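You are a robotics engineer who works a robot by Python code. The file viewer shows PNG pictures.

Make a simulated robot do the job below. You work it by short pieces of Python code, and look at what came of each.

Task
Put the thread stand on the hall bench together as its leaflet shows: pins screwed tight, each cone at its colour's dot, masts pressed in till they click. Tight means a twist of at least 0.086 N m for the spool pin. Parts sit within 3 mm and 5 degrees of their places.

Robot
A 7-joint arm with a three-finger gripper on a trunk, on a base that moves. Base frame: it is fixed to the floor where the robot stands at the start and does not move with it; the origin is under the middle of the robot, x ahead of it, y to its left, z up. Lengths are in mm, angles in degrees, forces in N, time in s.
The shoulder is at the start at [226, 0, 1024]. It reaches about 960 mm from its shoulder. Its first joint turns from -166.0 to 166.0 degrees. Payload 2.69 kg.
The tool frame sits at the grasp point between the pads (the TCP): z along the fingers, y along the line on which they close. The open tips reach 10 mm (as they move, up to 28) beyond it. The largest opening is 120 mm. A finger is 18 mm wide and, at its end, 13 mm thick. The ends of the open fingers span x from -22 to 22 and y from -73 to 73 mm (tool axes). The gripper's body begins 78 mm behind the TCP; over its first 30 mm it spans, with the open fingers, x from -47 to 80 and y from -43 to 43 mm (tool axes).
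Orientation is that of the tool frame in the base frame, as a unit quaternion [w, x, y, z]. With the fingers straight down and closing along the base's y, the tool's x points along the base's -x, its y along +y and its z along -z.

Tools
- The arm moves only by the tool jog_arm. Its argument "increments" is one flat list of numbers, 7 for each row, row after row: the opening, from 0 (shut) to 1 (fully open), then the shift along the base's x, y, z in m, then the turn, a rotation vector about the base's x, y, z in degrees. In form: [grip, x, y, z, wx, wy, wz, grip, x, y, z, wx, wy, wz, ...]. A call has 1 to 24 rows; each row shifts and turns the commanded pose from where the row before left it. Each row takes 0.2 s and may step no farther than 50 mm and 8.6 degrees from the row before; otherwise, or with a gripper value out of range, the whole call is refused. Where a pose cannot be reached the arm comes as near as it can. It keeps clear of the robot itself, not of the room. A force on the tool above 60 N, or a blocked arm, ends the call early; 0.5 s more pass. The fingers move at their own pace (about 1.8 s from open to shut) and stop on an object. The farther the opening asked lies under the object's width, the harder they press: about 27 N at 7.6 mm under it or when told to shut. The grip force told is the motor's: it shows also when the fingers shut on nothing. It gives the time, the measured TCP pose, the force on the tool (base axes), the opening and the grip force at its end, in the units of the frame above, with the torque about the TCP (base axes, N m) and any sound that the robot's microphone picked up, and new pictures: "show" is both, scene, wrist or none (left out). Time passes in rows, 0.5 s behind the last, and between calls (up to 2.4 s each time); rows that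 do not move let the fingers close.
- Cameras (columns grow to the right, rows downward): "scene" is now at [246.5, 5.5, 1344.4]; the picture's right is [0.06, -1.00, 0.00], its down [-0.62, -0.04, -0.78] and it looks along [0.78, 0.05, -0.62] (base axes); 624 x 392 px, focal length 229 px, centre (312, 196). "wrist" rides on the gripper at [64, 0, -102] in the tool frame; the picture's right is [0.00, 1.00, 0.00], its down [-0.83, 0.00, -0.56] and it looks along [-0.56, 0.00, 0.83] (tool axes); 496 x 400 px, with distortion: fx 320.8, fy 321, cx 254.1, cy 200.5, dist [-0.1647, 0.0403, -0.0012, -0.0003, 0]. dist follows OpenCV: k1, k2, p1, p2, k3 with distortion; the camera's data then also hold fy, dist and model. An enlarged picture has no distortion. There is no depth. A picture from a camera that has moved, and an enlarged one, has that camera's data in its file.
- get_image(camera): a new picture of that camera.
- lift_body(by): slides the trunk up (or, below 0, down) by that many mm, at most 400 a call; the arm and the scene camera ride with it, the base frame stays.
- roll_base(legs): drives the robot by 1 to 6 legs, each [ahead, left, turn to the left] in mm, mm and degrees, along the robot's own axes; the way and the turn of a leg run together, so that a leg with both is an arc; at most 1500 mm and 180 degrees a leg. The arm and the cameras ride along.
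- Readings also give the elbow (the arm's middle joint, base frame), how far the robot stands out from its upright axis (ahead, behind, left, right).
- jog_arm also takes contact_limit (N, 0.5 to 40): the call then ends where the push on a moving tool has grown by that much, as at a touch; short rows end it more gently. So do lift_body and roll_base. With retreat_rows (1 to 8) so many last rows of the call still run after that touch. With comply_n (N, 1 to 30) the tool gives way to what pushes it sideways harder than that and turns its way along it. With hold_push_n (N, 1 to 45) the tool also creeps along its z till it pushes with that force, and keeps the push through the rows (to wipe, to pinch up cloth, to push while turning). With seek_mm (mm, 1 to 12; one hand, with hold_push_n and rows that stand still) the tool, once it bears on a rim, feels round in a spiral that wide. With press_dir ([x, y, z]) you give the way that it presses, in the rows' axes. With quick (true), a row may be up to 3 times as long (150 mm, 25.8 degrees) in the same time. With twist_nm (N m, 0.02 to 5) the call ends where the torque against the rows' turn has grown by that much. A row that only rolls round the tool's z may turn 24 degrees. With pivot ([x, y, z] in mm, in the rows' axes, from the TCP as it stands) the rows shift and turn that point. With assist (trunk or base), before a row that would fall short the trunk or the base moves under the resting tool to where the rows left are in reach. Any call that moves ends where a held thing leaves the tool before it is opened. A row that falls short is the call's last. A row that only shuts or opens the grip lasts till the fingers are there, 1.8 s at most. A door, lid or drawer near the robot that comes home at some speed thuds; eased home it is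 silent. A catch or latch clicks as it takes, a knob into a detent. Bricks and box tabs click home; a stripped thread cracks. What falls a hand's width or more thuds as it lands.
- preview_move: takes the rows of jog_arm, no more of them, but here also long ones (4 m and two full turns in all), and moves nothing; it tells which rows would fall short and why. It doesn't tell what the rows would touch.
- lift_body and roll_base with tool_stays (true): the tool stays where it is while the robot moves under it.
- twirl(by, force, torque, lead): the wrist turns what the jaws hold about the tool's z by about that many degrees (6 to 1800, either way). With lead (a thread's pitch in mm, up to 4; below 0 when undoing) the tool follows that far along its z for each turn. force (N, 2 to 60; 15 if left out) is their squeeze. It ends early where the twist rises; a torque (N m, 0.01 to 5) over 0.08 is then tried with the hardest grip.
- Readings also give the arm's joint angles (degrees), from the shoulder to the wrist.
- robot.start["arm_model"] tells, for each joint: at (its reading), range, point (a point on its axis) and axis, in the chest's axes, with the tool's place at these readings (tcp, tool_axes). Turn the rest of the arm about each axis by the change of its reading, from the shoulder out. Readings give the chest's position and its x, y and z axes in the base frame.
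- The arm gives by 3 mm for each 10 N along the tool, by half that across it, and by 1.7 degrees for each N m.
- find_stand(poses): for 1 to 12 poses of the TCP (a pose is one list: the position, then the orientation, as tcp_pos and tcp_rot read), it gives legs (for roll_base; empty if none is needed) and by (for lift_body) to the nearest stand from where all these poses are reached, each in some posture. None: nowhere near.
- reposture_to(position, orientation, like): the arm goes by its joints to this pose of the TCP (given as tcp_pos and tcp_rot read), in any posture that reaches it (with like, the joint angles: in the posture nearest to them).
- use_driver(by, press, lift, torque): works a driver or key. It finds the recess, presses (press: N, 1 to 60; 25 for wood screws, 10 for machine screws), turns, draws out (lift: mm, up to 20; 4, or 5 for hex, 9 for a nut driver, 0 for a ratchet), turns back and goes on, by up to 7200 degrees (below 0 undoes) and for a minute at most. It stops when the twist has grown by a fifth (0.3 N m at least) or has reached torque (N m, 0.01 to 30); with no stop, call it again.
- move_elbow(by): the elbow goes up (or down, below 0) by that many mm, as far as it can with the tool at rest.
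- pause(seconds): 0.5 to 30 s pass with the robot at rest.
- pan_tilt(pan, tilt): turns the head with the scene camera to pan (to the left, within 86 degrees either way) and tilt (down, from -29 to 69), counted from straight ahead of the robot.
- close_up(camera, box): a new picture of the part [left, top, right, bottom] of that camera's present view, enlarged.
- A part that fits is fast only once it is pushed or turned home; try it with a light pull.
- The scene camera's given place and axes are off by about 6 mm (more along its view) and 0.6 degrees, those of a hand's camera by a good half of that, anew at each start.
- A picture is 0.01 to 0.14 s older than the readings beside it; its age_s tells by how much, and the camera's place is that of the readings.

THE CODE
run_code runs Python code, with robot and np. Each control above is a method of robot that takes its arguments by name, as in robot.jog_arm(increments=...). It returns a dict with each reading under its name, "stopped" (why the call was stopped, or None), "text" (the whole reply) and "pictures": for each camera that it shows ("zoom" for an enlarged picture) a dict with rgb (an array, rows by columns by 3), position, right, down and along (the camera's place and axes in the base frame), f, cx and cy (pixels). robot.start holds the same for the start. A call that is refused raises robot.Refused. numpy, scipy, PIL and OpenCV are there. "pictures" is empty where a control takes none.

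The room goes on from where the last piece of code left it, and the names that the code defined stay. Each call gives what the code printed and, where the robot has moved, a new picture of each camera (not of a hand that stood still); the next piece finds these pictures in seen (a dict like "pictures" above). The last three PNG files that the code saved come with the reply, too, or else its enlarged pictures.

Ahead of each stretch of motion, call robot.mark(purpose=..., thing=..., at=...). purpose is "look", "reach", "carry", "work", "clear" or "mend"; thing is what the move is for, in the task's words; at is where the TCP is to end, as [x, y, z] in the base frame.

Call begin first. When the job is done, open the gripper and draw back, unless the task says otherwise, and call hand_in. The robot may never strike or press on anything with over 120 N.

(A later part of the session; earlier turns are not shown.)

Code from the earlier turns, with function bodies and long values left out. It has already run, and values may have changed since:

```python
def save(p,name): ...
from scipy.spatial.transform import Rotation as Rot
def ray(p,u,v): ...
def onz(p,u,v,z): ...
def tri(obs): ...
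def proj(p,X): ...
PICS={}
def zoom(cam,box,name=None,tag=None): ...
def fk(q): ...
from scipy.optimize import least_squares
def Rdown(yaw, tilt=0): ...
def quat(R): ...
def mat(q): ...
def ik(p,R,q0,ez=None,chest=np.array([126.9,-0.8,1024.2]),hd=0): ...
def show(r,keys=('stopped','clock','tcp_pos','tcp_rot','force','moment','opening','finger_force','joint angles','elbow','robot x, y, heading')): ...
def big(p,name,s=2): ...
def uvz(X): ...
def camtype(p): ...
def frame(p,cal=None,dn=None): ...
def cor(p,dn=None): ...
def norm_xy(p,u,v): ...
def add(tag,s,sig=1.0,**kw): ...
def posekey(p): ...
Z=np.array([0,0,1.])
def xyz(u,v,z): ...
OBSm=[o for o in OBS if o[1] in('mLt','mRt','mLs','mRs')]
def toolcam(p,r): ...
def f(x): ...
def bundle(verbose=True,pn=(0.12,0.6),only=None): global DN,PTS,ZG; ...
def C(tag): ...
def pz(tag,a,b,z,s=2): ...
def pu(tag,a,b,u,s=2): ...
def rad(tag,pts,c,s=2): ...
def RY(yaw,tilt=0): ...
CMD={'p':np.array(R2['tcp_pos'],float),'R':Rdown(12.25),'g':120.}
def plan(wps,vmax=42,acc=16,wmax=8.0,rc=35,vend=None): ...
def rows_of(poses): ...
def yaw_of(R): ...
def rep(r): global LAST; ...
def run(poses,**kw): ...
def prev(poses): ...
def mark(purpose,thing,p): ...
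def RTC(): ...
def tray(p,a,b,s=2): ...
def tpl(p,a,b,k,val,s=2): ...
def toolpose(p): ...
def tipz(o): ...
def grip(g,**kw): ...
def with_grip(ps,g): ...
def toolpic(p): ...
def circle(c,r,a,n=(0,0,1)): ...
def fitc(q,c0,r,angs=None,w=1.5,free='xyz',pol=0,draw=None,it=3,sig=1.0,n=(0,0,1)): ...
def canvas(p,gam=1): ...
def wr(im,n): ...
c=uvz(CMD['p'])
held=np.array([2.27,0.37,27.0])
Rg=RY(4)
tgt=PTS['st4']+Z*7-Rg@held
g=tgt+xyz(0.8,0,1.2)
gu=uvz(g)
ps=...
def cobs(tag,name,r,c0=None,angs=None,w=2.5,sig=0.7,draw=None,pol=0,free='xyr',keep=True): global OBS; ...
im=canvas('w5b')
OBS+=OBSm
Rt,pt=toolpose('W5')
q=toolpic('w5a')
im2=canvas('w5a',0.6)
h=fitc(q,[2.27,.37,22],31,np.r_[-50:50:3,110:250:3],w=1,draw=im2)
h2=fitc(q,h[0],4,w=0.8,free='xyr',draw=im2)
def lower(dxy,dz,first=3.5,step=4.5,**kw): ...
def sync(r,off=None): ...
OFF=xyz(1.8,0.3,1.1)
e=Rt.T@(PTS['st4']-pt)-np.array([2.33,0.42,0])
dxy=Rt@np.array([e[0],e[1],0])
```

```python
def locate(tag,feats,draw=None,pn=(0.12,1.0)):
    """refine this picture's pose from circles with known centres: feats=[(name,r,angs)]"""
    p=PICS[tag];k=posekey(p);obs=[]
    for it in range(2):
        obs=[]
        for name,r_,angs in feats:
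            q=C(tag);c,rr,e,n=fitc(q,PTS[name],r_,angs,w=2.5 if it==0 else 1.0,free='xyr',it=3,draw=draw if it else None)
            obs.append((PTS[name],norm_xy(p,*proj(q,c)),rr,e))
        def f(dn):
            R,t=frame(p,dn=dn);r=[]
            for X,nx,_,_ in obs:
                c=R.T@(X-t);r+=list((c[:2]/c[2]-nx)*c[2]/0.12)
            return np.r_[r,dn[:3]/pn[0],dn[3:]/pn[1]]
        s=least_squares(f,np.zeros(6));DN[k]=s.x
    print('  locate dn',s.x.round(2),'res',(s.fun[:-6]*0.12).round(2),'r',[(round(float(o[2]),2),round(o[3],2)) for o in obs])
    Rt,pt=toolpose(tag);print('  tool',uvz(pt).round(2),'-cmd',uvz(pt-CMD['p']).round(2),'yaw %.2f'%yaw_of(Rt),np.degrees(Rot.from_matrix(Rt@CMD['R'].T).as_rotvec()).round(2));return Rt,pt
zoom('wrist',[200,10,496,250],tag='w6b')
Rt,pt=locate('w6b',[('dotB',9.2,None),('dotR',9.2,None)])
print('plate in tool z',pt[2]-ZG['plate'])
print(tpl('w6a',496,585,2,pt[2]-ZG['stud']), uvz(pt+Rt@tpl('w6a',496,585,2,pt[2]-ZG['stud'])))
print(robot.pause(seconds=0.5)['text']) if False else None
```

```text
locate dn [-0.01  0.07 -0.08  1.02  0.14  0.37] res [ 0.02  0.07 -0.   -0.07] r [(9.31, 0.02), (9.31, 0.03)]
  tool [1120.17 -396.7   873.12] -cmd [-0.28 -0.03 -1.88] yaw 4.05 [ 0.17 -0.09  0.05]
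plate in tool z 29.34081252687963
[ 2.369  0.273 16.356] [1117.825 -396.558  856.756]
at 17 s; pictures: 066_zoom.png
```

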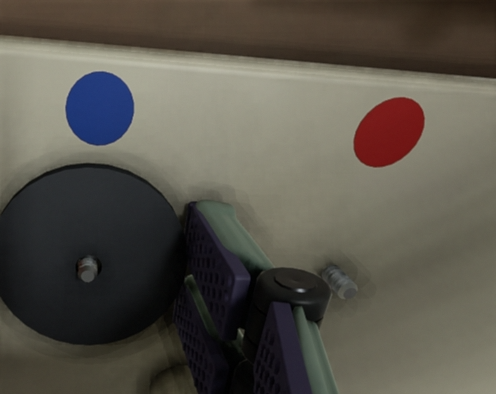

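```python
EO=xyz(0.5,0.5,-1.0)   # where the tool ends up, less the command
CMD['p']=pt-EO
mark('clear','disc',pt+Z*40)
r=run(grip(68))
c=uvz(CMD['p']);d=uvz(PTS['d3']-EO)
mark('reach','disc',xyz(d[0],d[1],890))
ps=plan([(xyz(c[0],c[1],918),None,None),(xyz(1070,-365,920),RY(10),None),(xyz(d[0],d[1],918),RY(60),72),(xyz(d[0],d[1],888),None,None)],rc=[22,20,20])
r=run(ps)
big(zoom('wrist',[130,60,378,260],tag='w7a'),'a')
big(zoom('scene',[335,180,415,235],tag='s7a'),'b')
```

```text
t 17.8 stop: None | uvz [1118.6 -397.1  873.9] cmd [1119.7 -397.2  874.1] yaw 3.8 dR [ 0.1 -0.1 -0.2] | F [ 0.6 -0.7 -0.5] M [-0.002 -0.01   0.   ] open 67.6 ff 0.1 
   q [-27.9, 96.5, 85.0, 82.1, 84.3, 95.9, 120.8] elbow [ 887. -124. 1070.]
   >> mean force: [0.19, -0.03, -0.04] | joints allow a turn about the tool's z of: [50.0, -300.0]
t 20.6 stop: None | uvz [ 915.3 -267.4  886.6] cmd [ 915.6 -268.1  888. ] yaw 60.1 dR [-0.3 -0.1  0.1] | F [ 0.7  0.4 -0.1] M [0.016 0.027 0.03 ] open 71.8 ff 0.1 
   q [-64.7, 100.3, 78.2, 128.7, 74.4, 92.4, 54.0] elbow [ 739.   46. 1098.]
   >> joints allow a turn about the tool's z of: [120.0, -230.0]
at 21 s; pictures: scene, wrist, a.png, b.png
```

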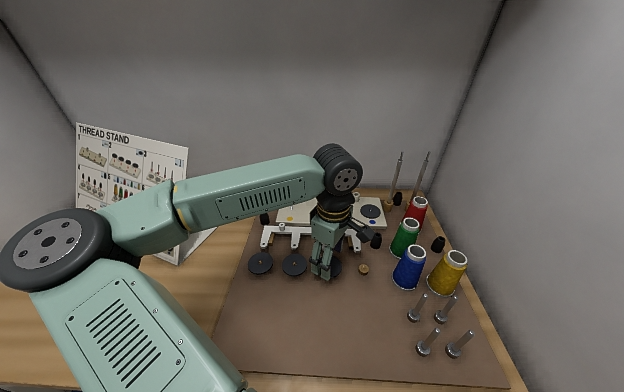

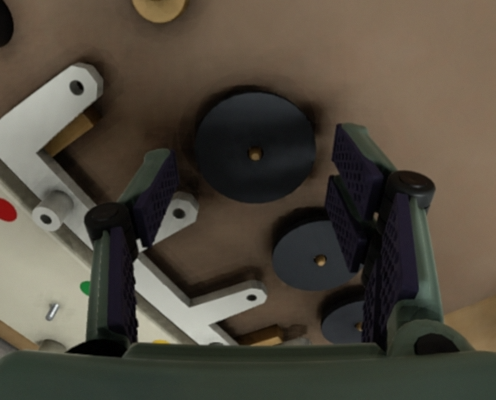

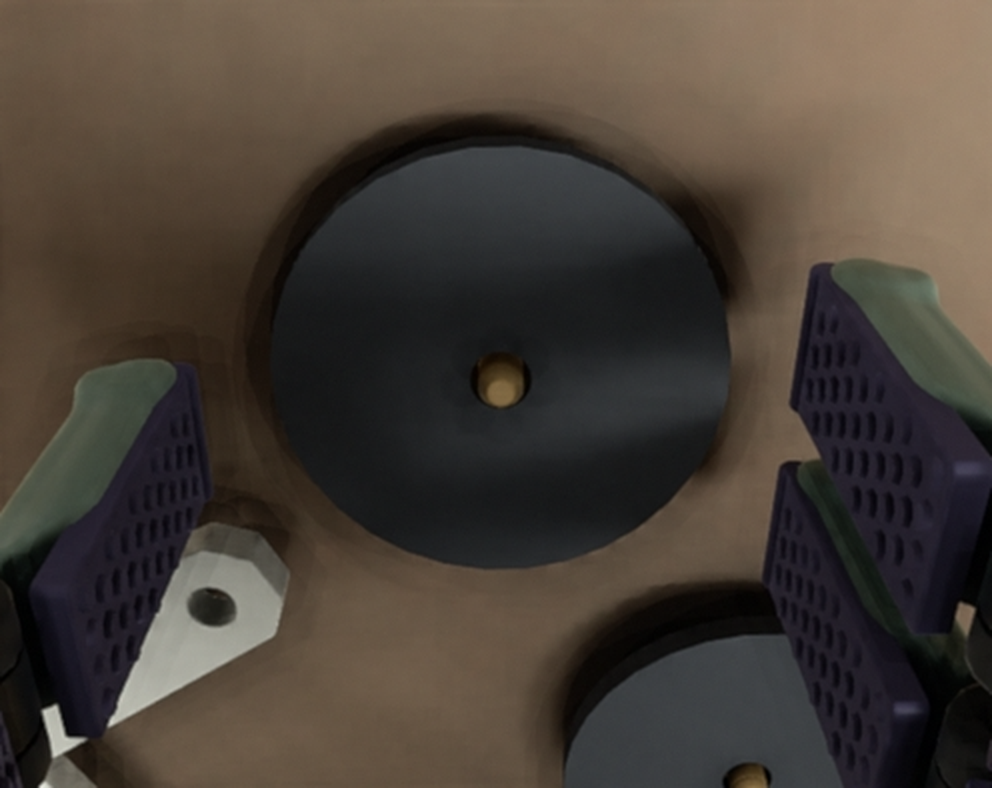

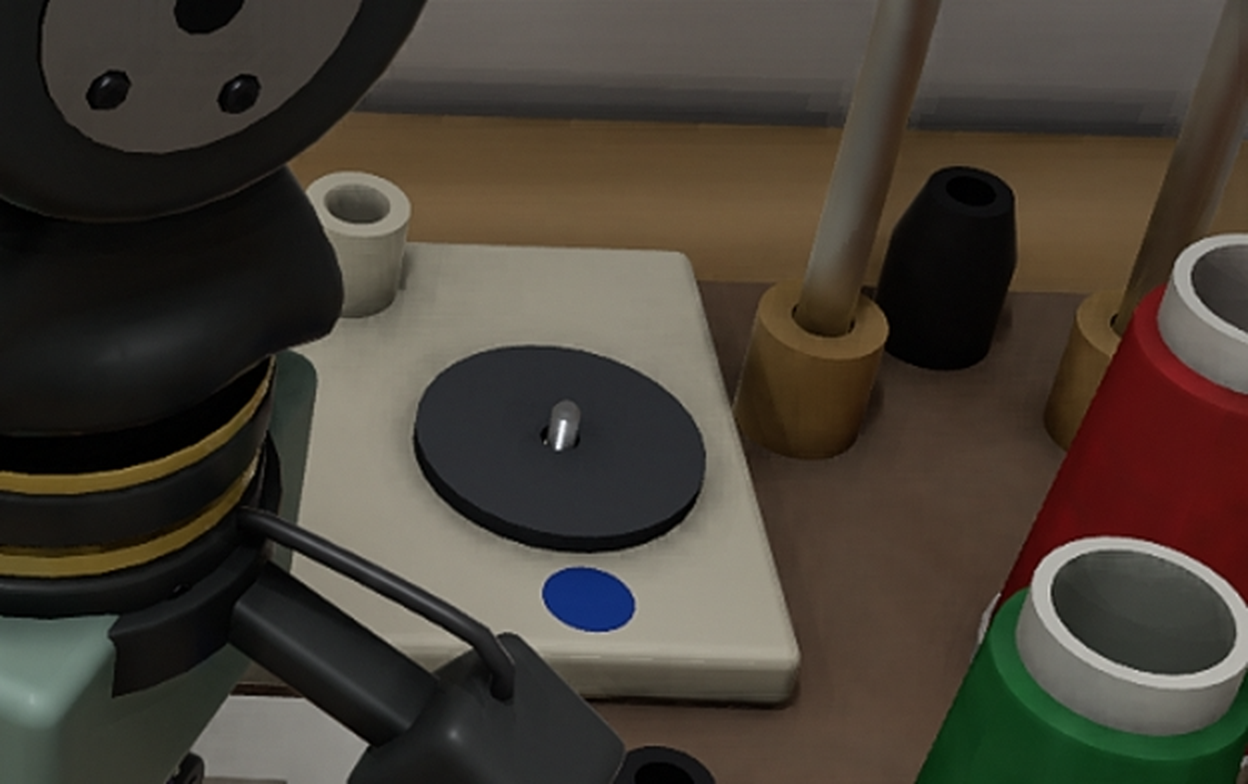

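```python
def disc_in_tool(tag,c0):
    q=toolpic(tag)
    a=fitc(q,c0,31,np.r_[100:260:3],w=3,free='xy',it=4)
    h=fitc(q,a[0],4.05,np.r_[-130:130:6],w=0.7,free='xy')
    print('  disc rim',a[0].round(2),round(a[2],2),'hole',h[0].round(2),round(h[2],2));return h[0] if h[2]<0.12 else a[0]
def given_tool(tag): return toolpose(tag)
Rt,pt=toolpose('w7a');print(uvz(pt),uvz(pt-CMD['p']))
q=toolpic('w7a');im=canvas('w7a',0.6)
f1=fitc(q,tpl('w7a',501,380,2,pt[2]-ZG['disc']),31,np.r_[-50:50:3,90:270:3],w=0.7,draw=im);print(f1,pt[2]-ZG['disc'])
wr(im,'a')
e=f1[0];d=Rt@np.array([e[0],e[1],0]);d[2]=0;goal=CMD['p']+d-Z*(e[2]-22.7)
print(uvz(goal))
mark('reach','disc',goal+EO)
r=run(with_grip(plan([(goal+Z*10,None,71),(goal,None,70)],acc=12),58))
zoom('wrist',[140,90,372,277],tag='w8a');im=canvas('w8a',0.6)
f2=fitc(toolpic('w8a'),[0,0.4,22.7],31,np.r_[110:250:3],w=3,free='xy',it=4)
f2=fitc(toolpic('w8a'),f2[0],31,np.r_[-50:50:3,110:250:3],w=0.6,draw=im);print(f2);wr(im,'b')
```

```text
[ 916.361 -267.424  886.991] [ 0.734  0.688 -1.009]
(array([-0.597,  0.994, 42.392]), 31, 0.05329598893782972, 93) 42.80336990948513
[ 915.059 -267.101  868.308]
t 21.9 stop: None | uvz [ 914.  -268.6  867.4] cmd [ 915.1 -267.1  868.3] yaw 60.1 dR [-0.3  0.   0.1] | F [-0.4  0.4 -0.2] M [ 0.008 -0.012  0.   ] open 61.3 ff 8.9 
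   q [-64.9, 99.1, 80.7, 129.6, 76.8, 91.1, 53.8] elbow [ 737.   47. 1088.]
   >> joints allow a turn about the tool's z of: [120.0, -230.0]
(array([-0.323,  0.151, 23.032]), 31, 0.036920016562088875, 80)
at 22 s; pictures: scene, wrist, a.png, b.png
```

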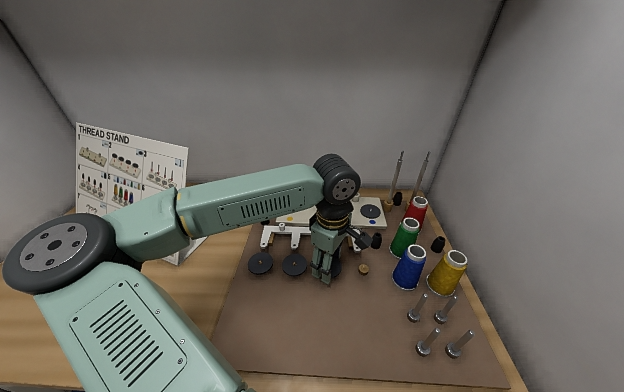

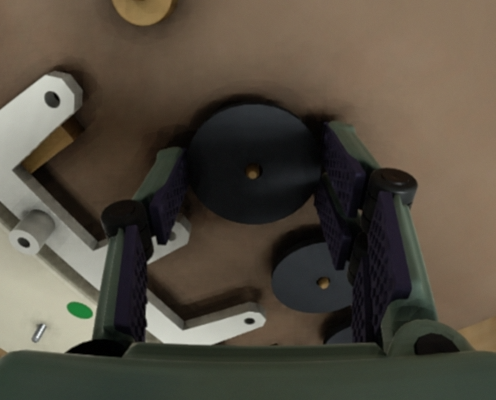

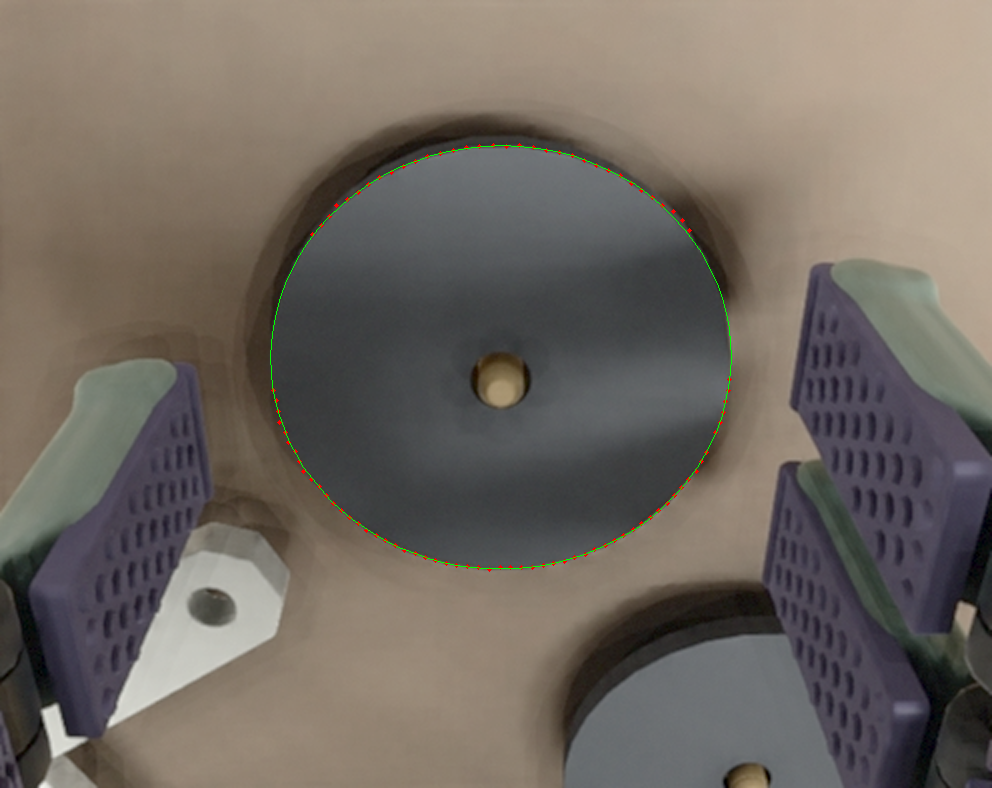

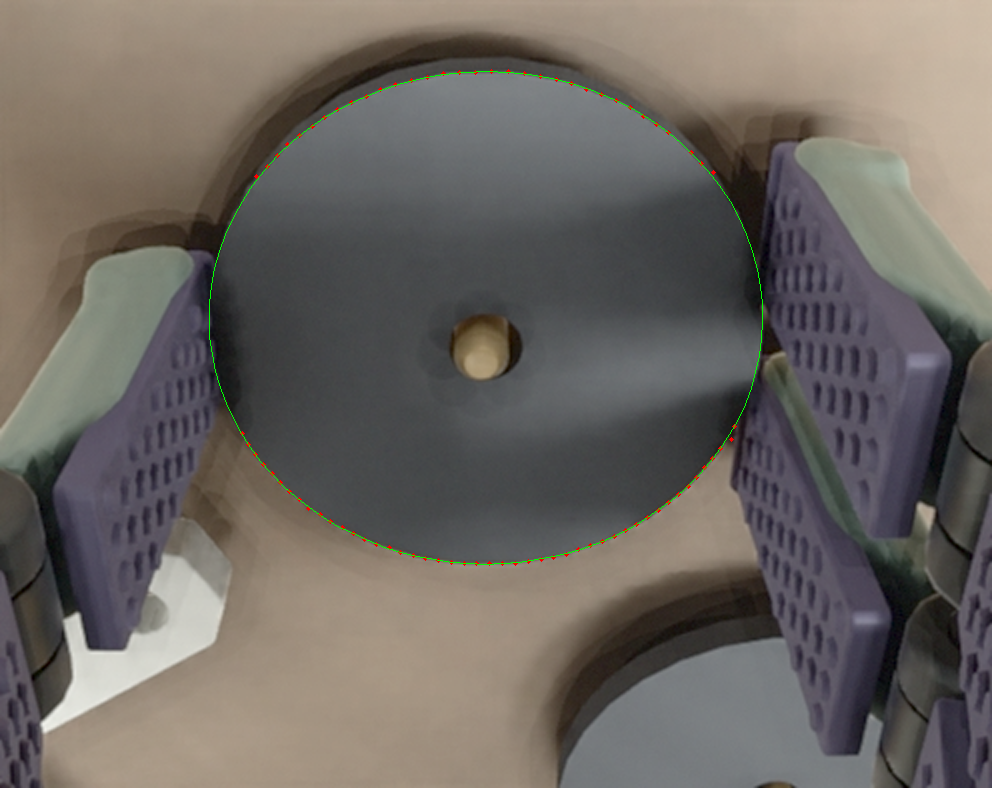

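```python
for i,n in enumerate(['st1','st2','st3','st4']): print(uvz(PTS[n]))
STUD=[xyz(1118.25,-150.45,856.8),xyz(1118.2,-232.5,856.8),xyz(1118.1,-314.55,856.8),xyz(1118.0,-396.6,856.8)]
def carry_disc(f2,k,yaw):
    global held
    held=f2[0]+[0,0,5];Rg=RY(yaw);tgt=STUD[k]+Z*6-Rg@held;g=tgt-EO;gu=uvz(g);c=uvz(CMD['p'])
    mark('carry','disc',tgt)
    return run(plan([(xyz(c[0],c[1],922),None,None),(xyz(gu[0],gu[1],922),Rg,None),(g,None,None)],rc=[28,25],acc=13))
r=carry_disc(f2,2,80)
big(zoom('wrist',[60,40,460,350],tag='w9a'),'a')
big(zoom('scene',[280,175,384,240],tag='s9a'),'b')
```

```text
[1118.558 -150.749  856.762]
[1118.38  -232.57   856.763]
[1117.94  -314.574  856.766]
[1118.112 -396.775  856.753]
t 24.5 stop: None | uvz [1117.7 -315.7  890.1] cmd [1117.7 -315.4  891.8] yaw 80.0 dR [ 0.  -0.2 -0. ] | F [-0.   0.8 -0.1] M [ 0.051 -0.001  0.01 ] open 61.3 ff 8.7 
   q [-38.0, 102.1, 88.1, 85.5, 78.1, 92.7, 51.6] elbow [ 856.  -68. 1101.]
   >> joints allow a turn about the tool's z of: [120.0, -230.0]
at 25 s; pictures: scene, wrist, a.png, b.png
```

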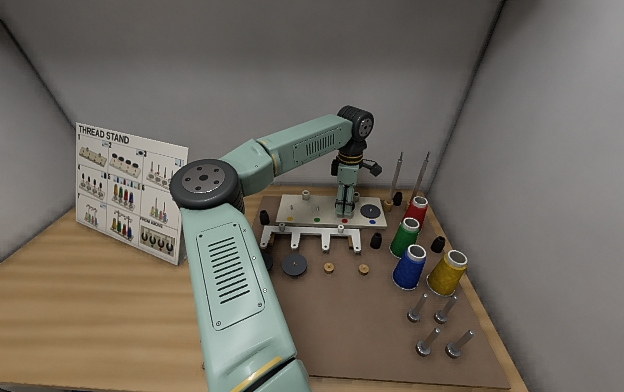

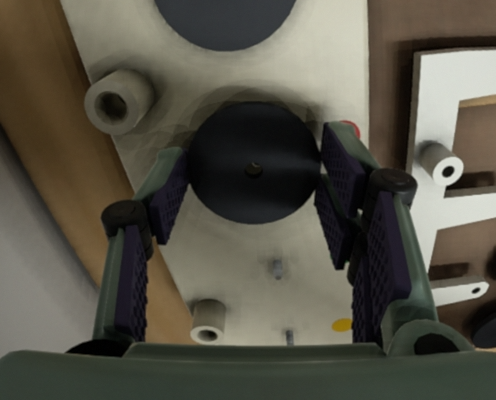

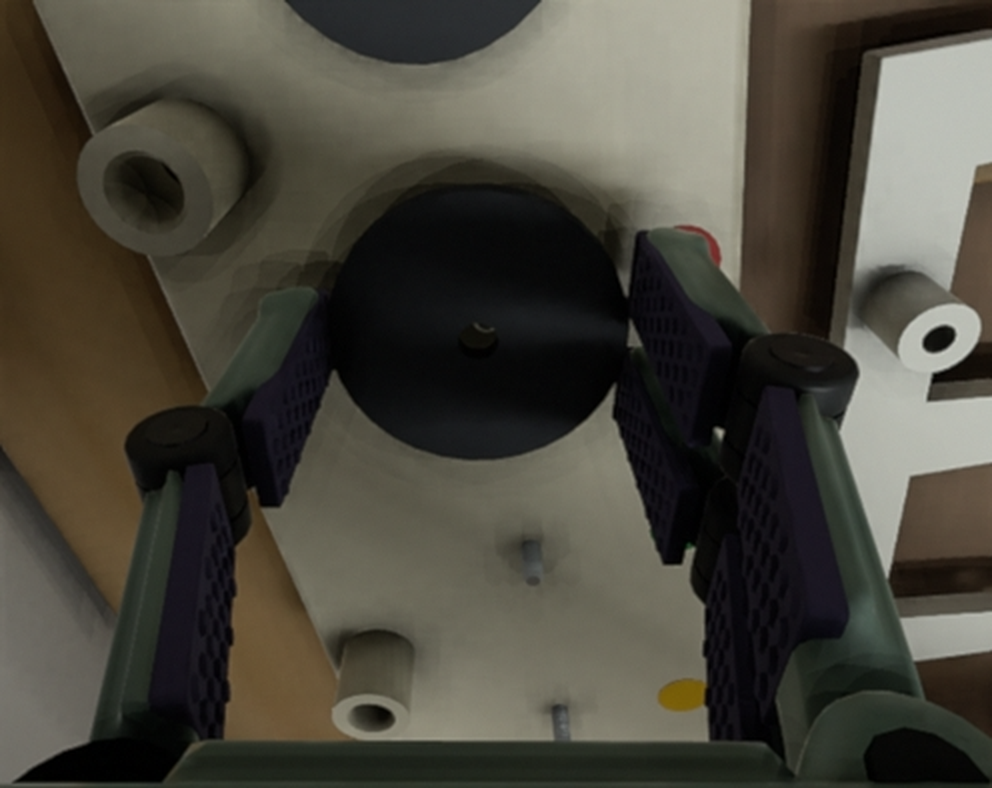

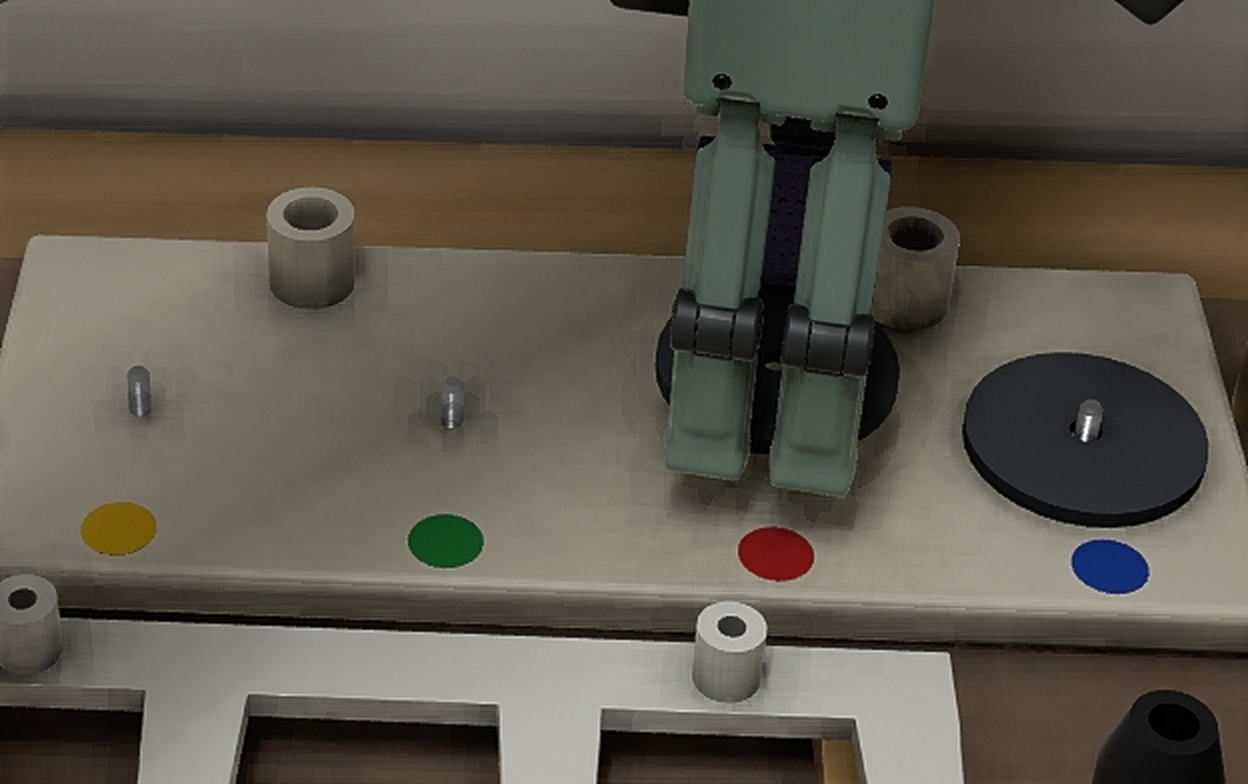

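```python
im=canvas('w9a',0.7)
add('s9a',2,1,sockL=(311,213),st1=(139,371),st2=(454,382),st4=(1091,407),bossR=(731,627),bossL=(22,599),barc=(950,653))
for n in ['dotY','dotG','dotR','dotB']: cobs('s9a',n,9.2)
cobs('w9a','sockR',7.1,draw=im);cobs('w9a','bossR',3.3,draw=im,w=2.0);cobs('w9a','dotY',9.2,angs=np.arange(-120,130,6),draw=im)
add('w9a',2,1,sockL=(371,715),st2=(534,580),barc=(881,57))
bundle(only=['st1','st2','st3','st4','sockL','sockR','bossR'])
Rt,pt=toolpose('w9a');print(DN[posekey(PICS['w9a'])],uvz(pt),uvz(pt-CMD['p']))
zoom('wrist',[140,90,372,277],tag='w9b')
f3=fitc(toolpic('w9b'),f2[0],31,np.r_[110:250:3],w=2,free='xy',it=4);print(f3)
h=fitc(toolpic('w9b'),f3[0],4.05,w=0.8,free='xy');print(h)
print('stud in tool',Rt.T@(PTS['st3']-pt),Rt.T@(STUD[2]-pt));wr(im,'a')
```

```text
s9a dotY [1073.27 -150.61  843.78] r 9.16 err 0.11 n 69
   s9a dotG [1073.11 -232.67  843.78] r 9.28 err 0.07 n 72
   s9a dotR [1072.92 -314.74  843.77] r 9.22 err 0.10 n 72
   s9a dotB [1072.69 -396.79  843.78] r 9.24 err 0.08 n 71
   w9a sockR [1171.52 -354.3   867.49] r 7.18 err 0.12 n 63
   w9a bossR [1023.25 -297.84  866.52] r 2.91 err 0.08 n 72
   w9a dotY [1071.63 -149.78  843.78] r 8.48 err 0.16 n 37
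cal {'scene': array([-0.028, -0.139, -0.044, -6.162,  9.978, 17.713]), 'wrist': array([ 0.021,  0.134, -0.099, -0.779, -1.901, -6.69 ])} sd [0.091 0.106 0.097 1.26  1.381 1.307 0.096 0.092 0.103 0.537 0.863 1.166]
groups {'bar': 849.6, 'bench': 817.5, 'boss': 866.9, 'cone': 936.2, 'disc': 844.3, 'hold': 870.0, 'pc': 841.8, 'peg': 848.2, 'pin': 917.6, 'plate': 843.9, 'sh1': 28.6, 'sh2': 186.6, 'sh3': 362.9, 'sock': 867.6, 'stud': 857.2} rms 0.36581829157310897
bossR    uvz [1024.  -299.7  866.9] sd [0.7 0.7 1.4]
sockL    uvz [1172.5 -192.   867.6] sd [1.  0.9 1.5]
sockR    uvz [1172.5 -355.6  867.6] sd [0.9 0.7 1.5]
st1      uvz [1116.7 -151.   857.2] sd [1.  0.9 1.5]
st2      uvz [1116.3 -232.7  857.3] sd [0.8 0.8 1.5]
st3      uvz [1116.2 -314.8  857.2] sd [0.8 0.8 1.5]
st4      uvz [1116.2 -396.7  857.2] sd [0.9 0.8 1.5]
[-0.029 -0.057 -0.065 -0.648 -0.182 -0.42 ] [1117.582 -315.597  890.572] [-0.111 -0.203 -1.26 ]
(array([-0.129,  0.083, 23.032]), 31, 0.0580609333695179, 47)
(array([-0.243,  0.104, 23.032]), 4.05, 0.11365465031074296, 64)
stud in tool [-0.589  1.596 33.34 ] [-1.117 -0.23  33.773]
at 25 s; pictures: a.png
```

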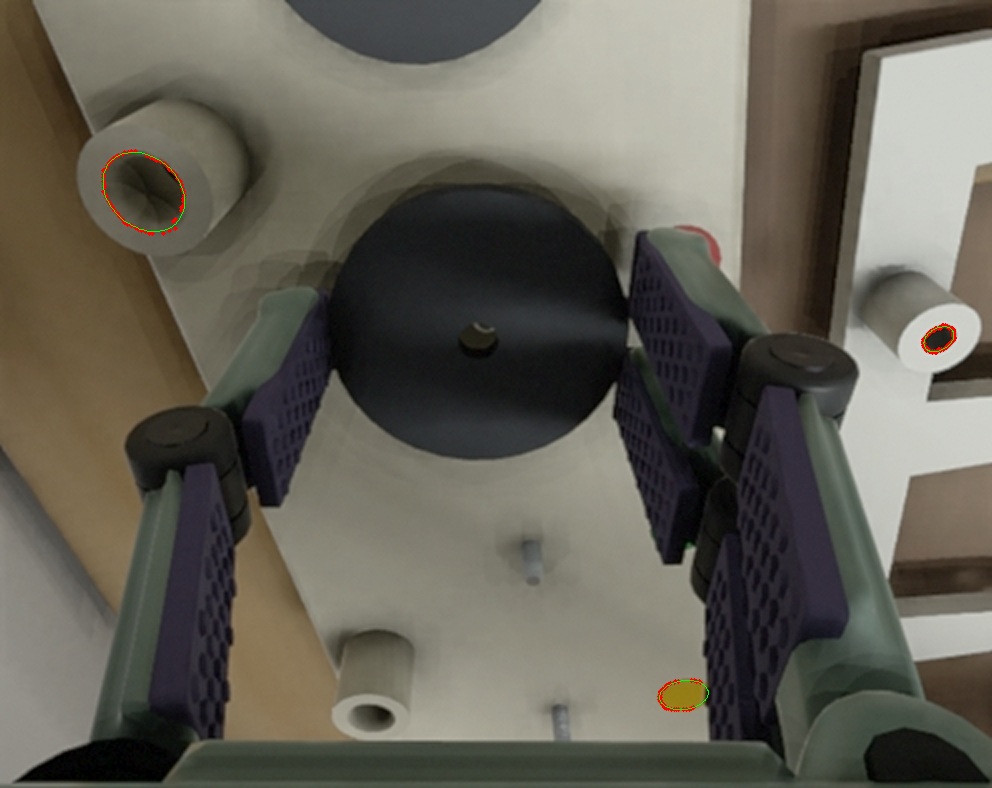

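```python
def sync(r,off=None): CMD['p']=np.array(r['tcp_pos'],float)+(OFF if off is None else off)
OFF=xyz(1.0,0.3,0.8)
def set_disc(Rt,pt,stud,hole):
    e=Rt.T@(stud-pt)-hole;dxy=Rt@np.array([e[0],e[1],0]);dxy[2]=0;dz=pt[2]-ZG['plate']-28.8
    print('corr',uvz(dxy),'dz',dz)
    mark('carry','disc',pt+dxy-Z*dz)
    return run(lower(dxy,dz,first=3),contact_limit=3)
r=set_disc(Rt,pt,PTS['st3'],np.array([-0.2,0.1,0]))
big(zoom('wrist',[140,90,372,277],tag='w10a'),'a')
```

```text
corr [-1.407  0.639  0.   ] dz 17.8584828667377
t 26.1 stop: None | uvz [1115.8 -313.6  872.5] cmd [1116.3 -314.8  874. ] yaw 79.8 dR [ 0.  -0.2 -0.2] | F [-0.1 -0.7 -0.8] M [-0.031 -0.003 -0.01 ] open 61.3 ff 8.0 
   q [-38.7, 100.9, 89.2, 87.0, 79.2, 91.3, 51.1] elbow [ 852.  -67. 1092.]
   >> joints allow a turn about the tool's z of: [120.0, -230.0]
at 26 s; pictures: scene, wrist, a.png
```

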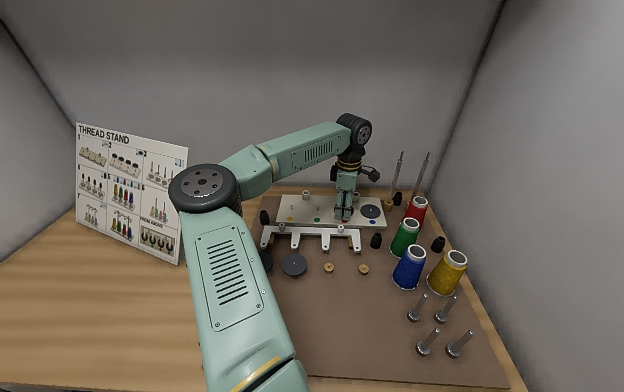

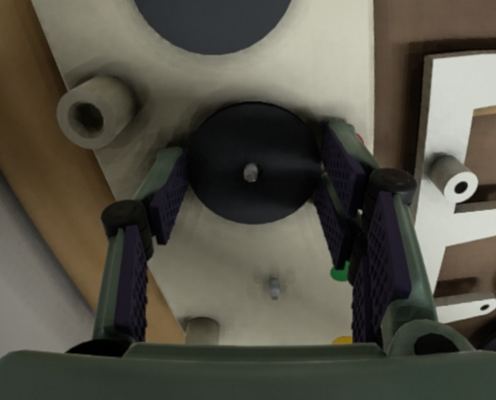

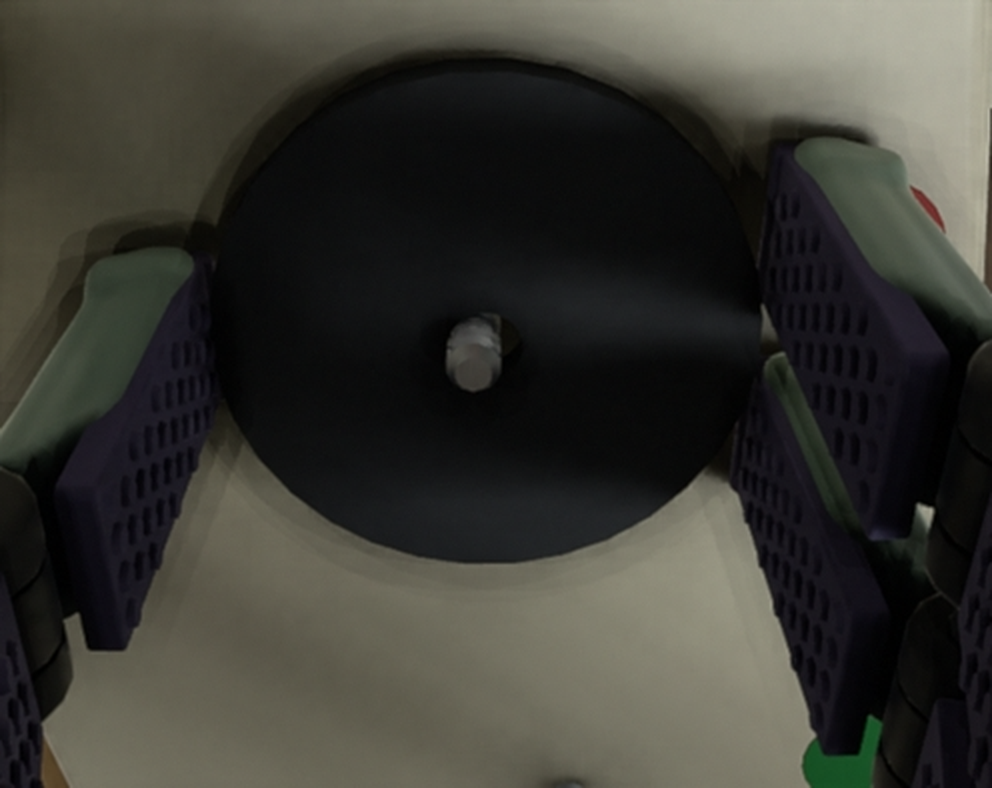

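```python
zoom('wrist',[40,40,496,350],tag='w10b')
cobs('w10b','sockR',7.1);cobs('w10b','bossR',3.0,w=2.0);add('w10a',2,1,st3=(474,371))
def release_to_disc(name,yaw,yaw0=None):
    mark('clear','disc',CMD['p']+Z*40)
    run(grip(68))
    c=uvz(CMD['p']);d=uvz(PTS[name]-EO)
    mark('reach','disc',xyz(d[0],d[1],888))
    return run(plan([(xyz(c[0],c[1],918),None,None),(xyz(d[0],d[1],918),RY(yaw),72),(xyz(d[0],d[1],888),None,None)],rc=[24,22]))
EO=xyz(0.2,0.3,-1.1)
r=release_to_disc('d2',60)
zoom('wrist',[130,60,378,260],tag='w11a');zoom('wrist',[0,40,300,345],tag='w11b')
def disc_fit(tag,z0,name=None):
    q=toolpic(tag);im=canvas(tag,0.6)
    f=fitc(q,[0,0.3,z0],31,np.r_[100:260:3],w=4,free='xy',it=5)
    f=fitc(q,f[0],31,np.r_[-50:50:3,100:260:3],w=0.6,draw=im);print('  disc',f)
    if name: wr(im,name)
    return f
Rt,pt=toolpose('w11a');print(uvz(pt-CMD['p']),pt[2]-ZG['disc']);f1=disc_fit('w11a',pt[2]-ZG['disc'],'a')
```

```text
w10b sockR [1172.35 -356.05  867.64] r 7.18 err 0.09 n 65
   w10b bossR [1024.8  -300.34  866.89] r 2.82 err 0.11 n 72
t 26.7 stop: None | uvz [1115.7 -313.5  872.5] cmd [1116.3 -314.8  874. ] yaw 79.8 dR [-0.2 -0.2 -0.2] | F [ 0.5  0.2 -0.8] M [0.016 0.027 0.   ] open 68.0 ff 0.0 
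   q [-38.7, 100.9, 89.1, 87.0, 79.2, 91.3, 51.1] elbow [ 851.  -67. 1093.]
   >> mean force: [0.15, -0.08, 0.07] | joints allow a turn about the tool's z of: [120.0, -230.0]
t 29.1 stop: None | uvz [ 911.7 -181.6  887.5] cmd [ 914.2 -183.   888. ] yaw 60.1 dR [-0.1 -0.2  0.1] | F [-0.7  0.1  0.3] M [ 0.008 -0.012  0.01 ] open 71.6 ff 0.0 
   q [-77.5, 98.6, 77.4, 128.0, 75.5, 94.3, 67.4] elbow [ 665.   81. 1086.]
   >> joints allow a turn about the tool's z of: [100.0, -130.0]
[-1.033  1.494 -0.786] 42.90114950419877
  disc (array([-1.048, -1.975, 43.43 ]), 31, 0.04234065426493672, 88)
at 29 s; pictures: scene, wrist, a.png
```

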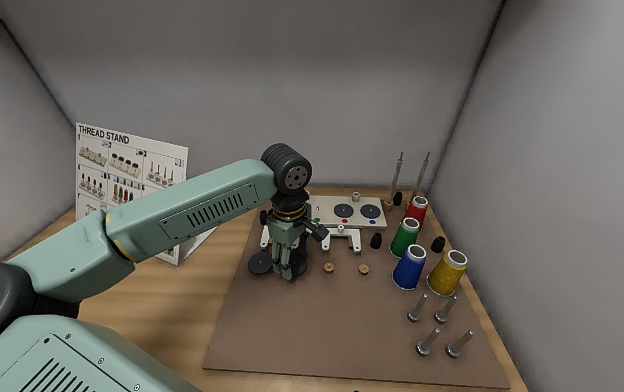

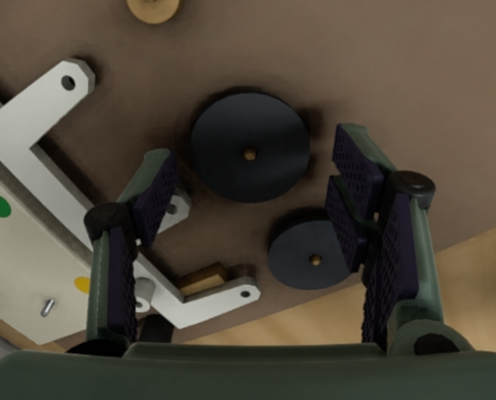

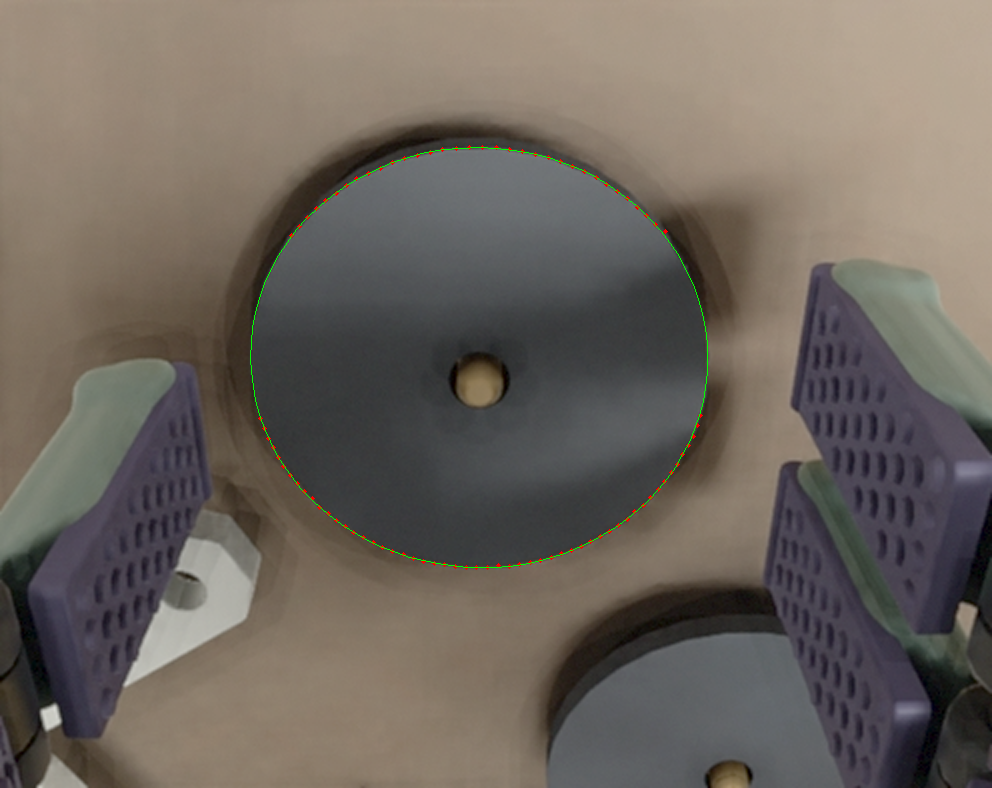

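```python
def pick_disc(f1,Rt,tag):
    e=f1[0];d=Rt@np.array([e[0],e[1]-0.2,0]);d[2]=0;goal=CMD['p']+d-Z*(e[2]-22.7)
    mark('reach','disc',goal+EO)
    r=run(with_grip(plan([(goal+Z*10,None,71),(goal,None,70)],acc=12),58))
    zoom('wrist',[140,90,372,277],tag=tag);f2=disc_fit(tag,22.9)
    assert 60<r['opening']<62.5 and r['finger_force']>4
    return f2
f2=pick_disc(f1,Rt,'w12a')
STUD=[PTS[n].copy() for n in ['st1','st2','st3','st4']]
r=carry_disc(f2,1,70)
big(zoom('wrist',[60,20,460,350],tag='w13a'),'a');zoom('wrist',[140,90,372,277],tag='w13b');print(LAST['robot x, y, heading'],LAST['chest position'])
```

```text
t 30.7 stop: None | uvz [ 915.3 -183.2  865.4] cmd [ 916.7 -183.2  867.3] yaw 60.1 dR [-0.  -0.2  0.1] | F [-0.1  0.9  0.1] M [0.041 0.001 0.03 ] open 61.3 ff 7.5 
   q [-77.0, 97.3, 80.3, 128.2, 78.3, 92.8, 67.2] elbow [ 671.   82. 1077.]
   >> joints allow a turn about the tool's z of: [100.0, -170.0]
  disc (array([ 0.514, -0.239, 22.185]), 31, 0.09312253392151248, 85)
t 33.2 stop: None | uvz [1115.2 -233.5  890.6] cmd [1116.  -232.5  891.5] yaw 69.9 dR [ 0.2 -0.2 -0.1] | F [-0.   0.3  0.7] M [ 0.01  -0.002  0.01 ] open 61.3 ff 6.9 
   q [-47.1, 100.8, 86.5, 87.0, 79.5, 93.9, 69.0] elbow [ 820.  -22. 1095.]
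   >> joints allow a turn about the tool's z of: [100.0, -250.0]
[377.0, -175.0, 12.3] [497.2, -149.7, 1024.8]
at 33 s; pictures: scene, wrist, a.png
```

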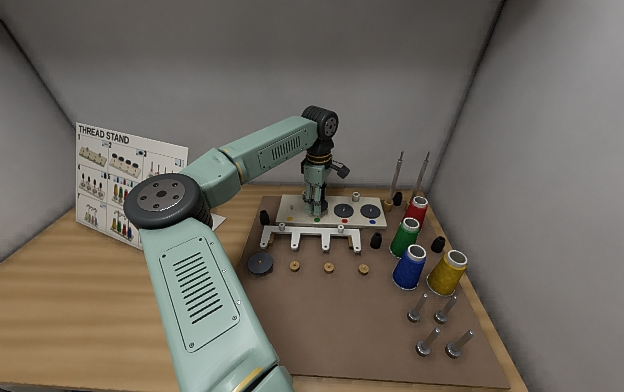

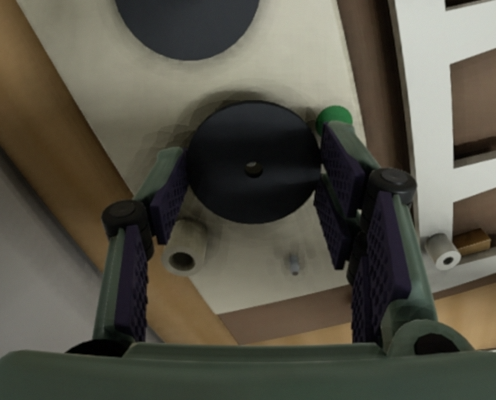

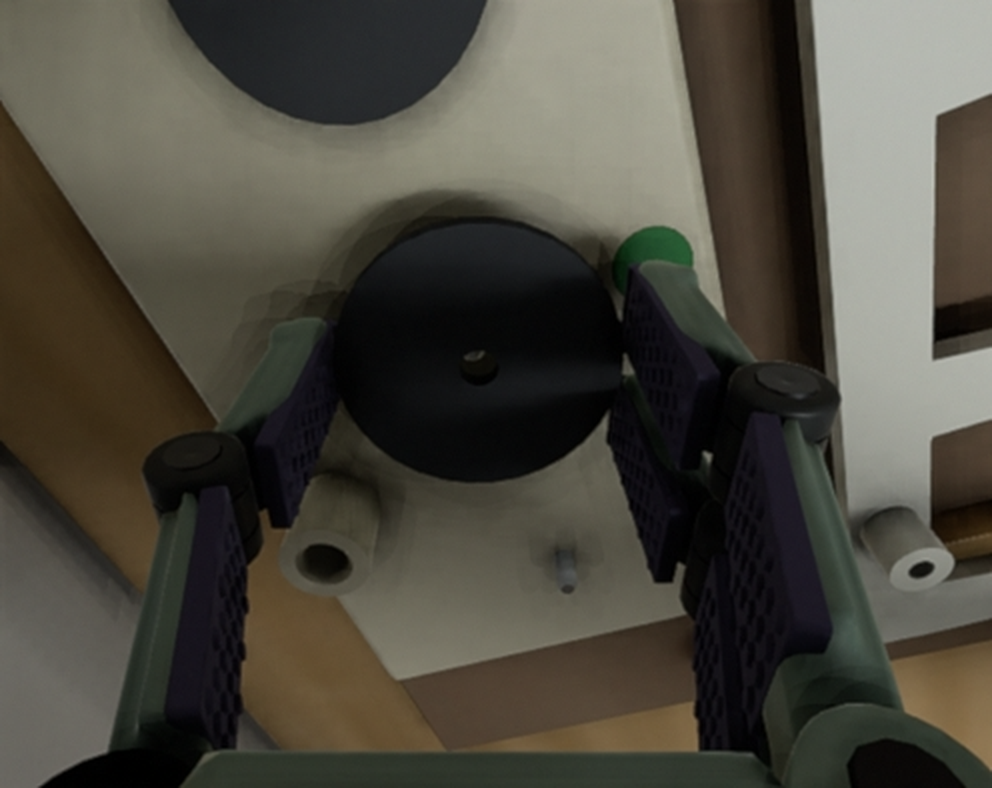

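```python
im=canvas('w13a',0.7)
cobs('w13a','sockL',7.1,draw=im);cobs('w13a','bossL',3.0,draw=im,w=2.0);cobs('w13a','dotG',9.2,angs=np.arange(190,375,5),draw=im,free='xy')
add('w13a',2,1,st1=(568,587))
bundle(only=['st1','st2','st3','st4','sockL','sockR'])
Rt,pt=toolpose('w13a');print(DN[posekey(PICS['w13a'])],uvz(pt),uvz(pt-CMD['p']))
f3=fitc(toolpic('w13b'),[0.3,0,22.6],31,np.r_[110:250:3],w=2,free='xy',it=4);print(f3)
h=fitc(toolpic('w13b'),f3[0],4.05,w=0.8,free='xy');print(h)
print('stud in tool',Rt.T@(PTS['st2']-pt));wr(im,'a');big(PICS['w13b'],'b')
```

```text
w13a sockL [1173.23 -192.44  867.64] r 7.04 err 0.14 n 58
   w13a bossL [1024.93 -136.69  866.89] r 2.74 err 0.14 n 68
   w13a dotG [1072.4  -233.49  843.92] r 9.20 err 0.07 n 37
cal {'scene': array([-0.033, -0.129, -0.029, -6.247,  9.865, 17.955]), 'wrist': array([ 0.018,  0.139, -0.081, -0.776, -1.795, -6.567])} sd [0.089 0.104 0.093 1.23  1.35  1.247 0.093 0.09  0.1   0.505 0.818 1.118]
groups {'bar': 849.5, 'bench': 817.3, 'boss': 866.7, 'cone': 936.1, 'disc': 844.2, 'hold': 869.8, 'pc': 841.7, 'peg': 848.1, 'pin': 917.5, 'plate': 843.8, 'sh1': 28.7, 'sh2': 186.6, 'sh3': 362.9, 'sock': 867.5, 'stud': 857.2} rms 0.3644854195834067
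sockL    uvz [1172.9 -192.   867.5] sd [0.8 0.8 1.5]
sockR    uvz [1172.6 -355.7  867.5] sd [0.7 0.7 1.5]
st1      uvz [1116.8 -151.1  857.2] sd [0.8 0.7 1.4]
st2      uvz [1116.5 -232.8  857.2] sd [0.7 0.7 1.4]
st3      uvz [1116.3 -314.8  857.2] sd [0.6 0.6 1.4]
st4      uvz [1116.3 -396.8  857.2] sd [0.8 0.7 1.4]
[-0.016  0.036  0.021  0.31   0.158  0.094] [1115.011 -233.278  890.573] [-0.994 -0.809 -0.965]
(array([ 0.33 , -0.182, 22.6  ]), 31, 0.044568682750089295, 47)
(array([ 0.282,  0.305, 22.6  ]), 4.05, 0.10288496563749971, 72)
stud in tool [-0.885 -1.237 33.39 ]
at 33 s; pictures: a.png, b.png
```

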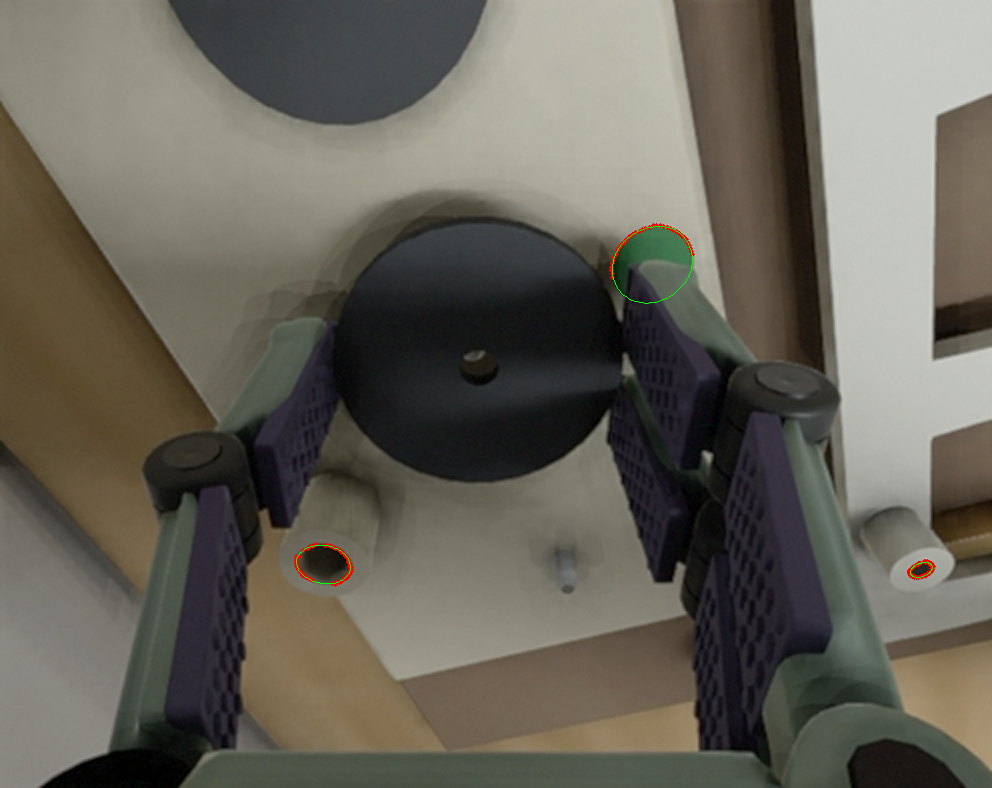

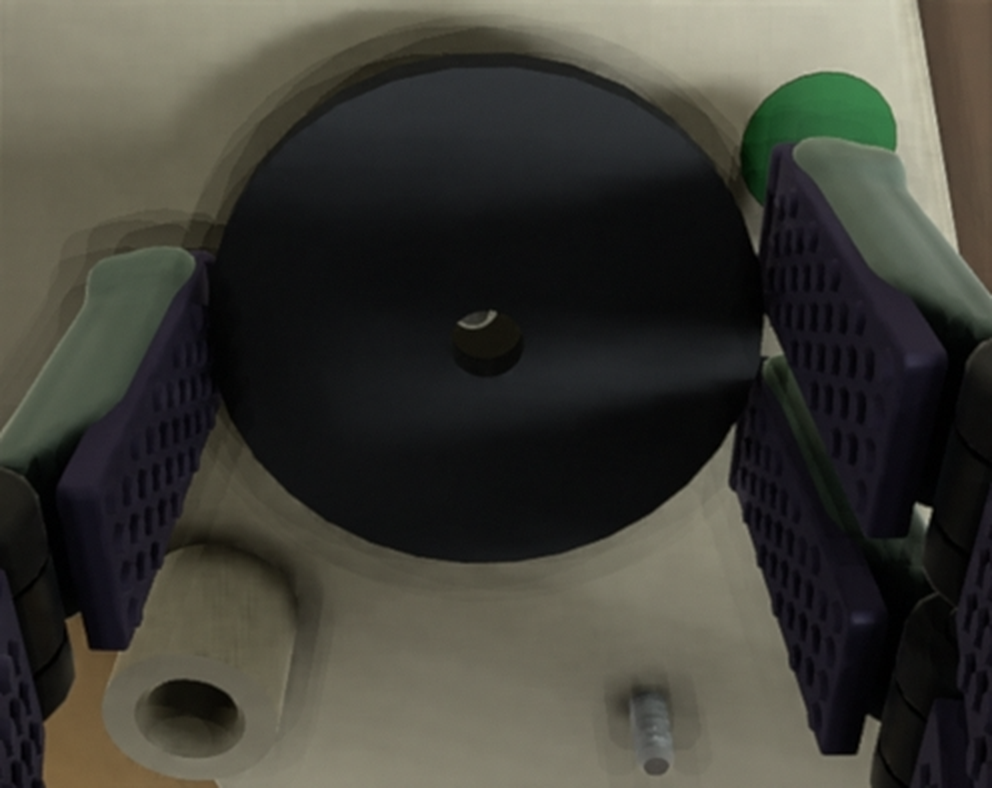

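```python
r=set_disc(Rt,pt,PTS['st2'],np.array([0.15,0.05,0]))
big(zoom('wrist',[140,90,372,277],tag='w14a'),'a')
```

```text
corr [1.562 0.537 0.   ] dz 18.008311661042352
t 34.7 stop: None | uvz [1115.6 -231.2  874.1] cmd [1117.6 -231.9  873.5] yaw 69.9 dR [ 0.2 -0.2 -0.1] | F [ 0.6 -0.   0.7] M [-0.005  0.022  0.   ] open 61.3 ff 7.7 
   q [-47.2, 99.5, 87.7, 87.1, 80.7, 92.7, 69.2] elbow [ 819.  -21. 1086.]
   >> joints allow a turn about the tool's z of: [100.0, -250.0]
at 35 s; pictures: scene, wrist, a.png
```

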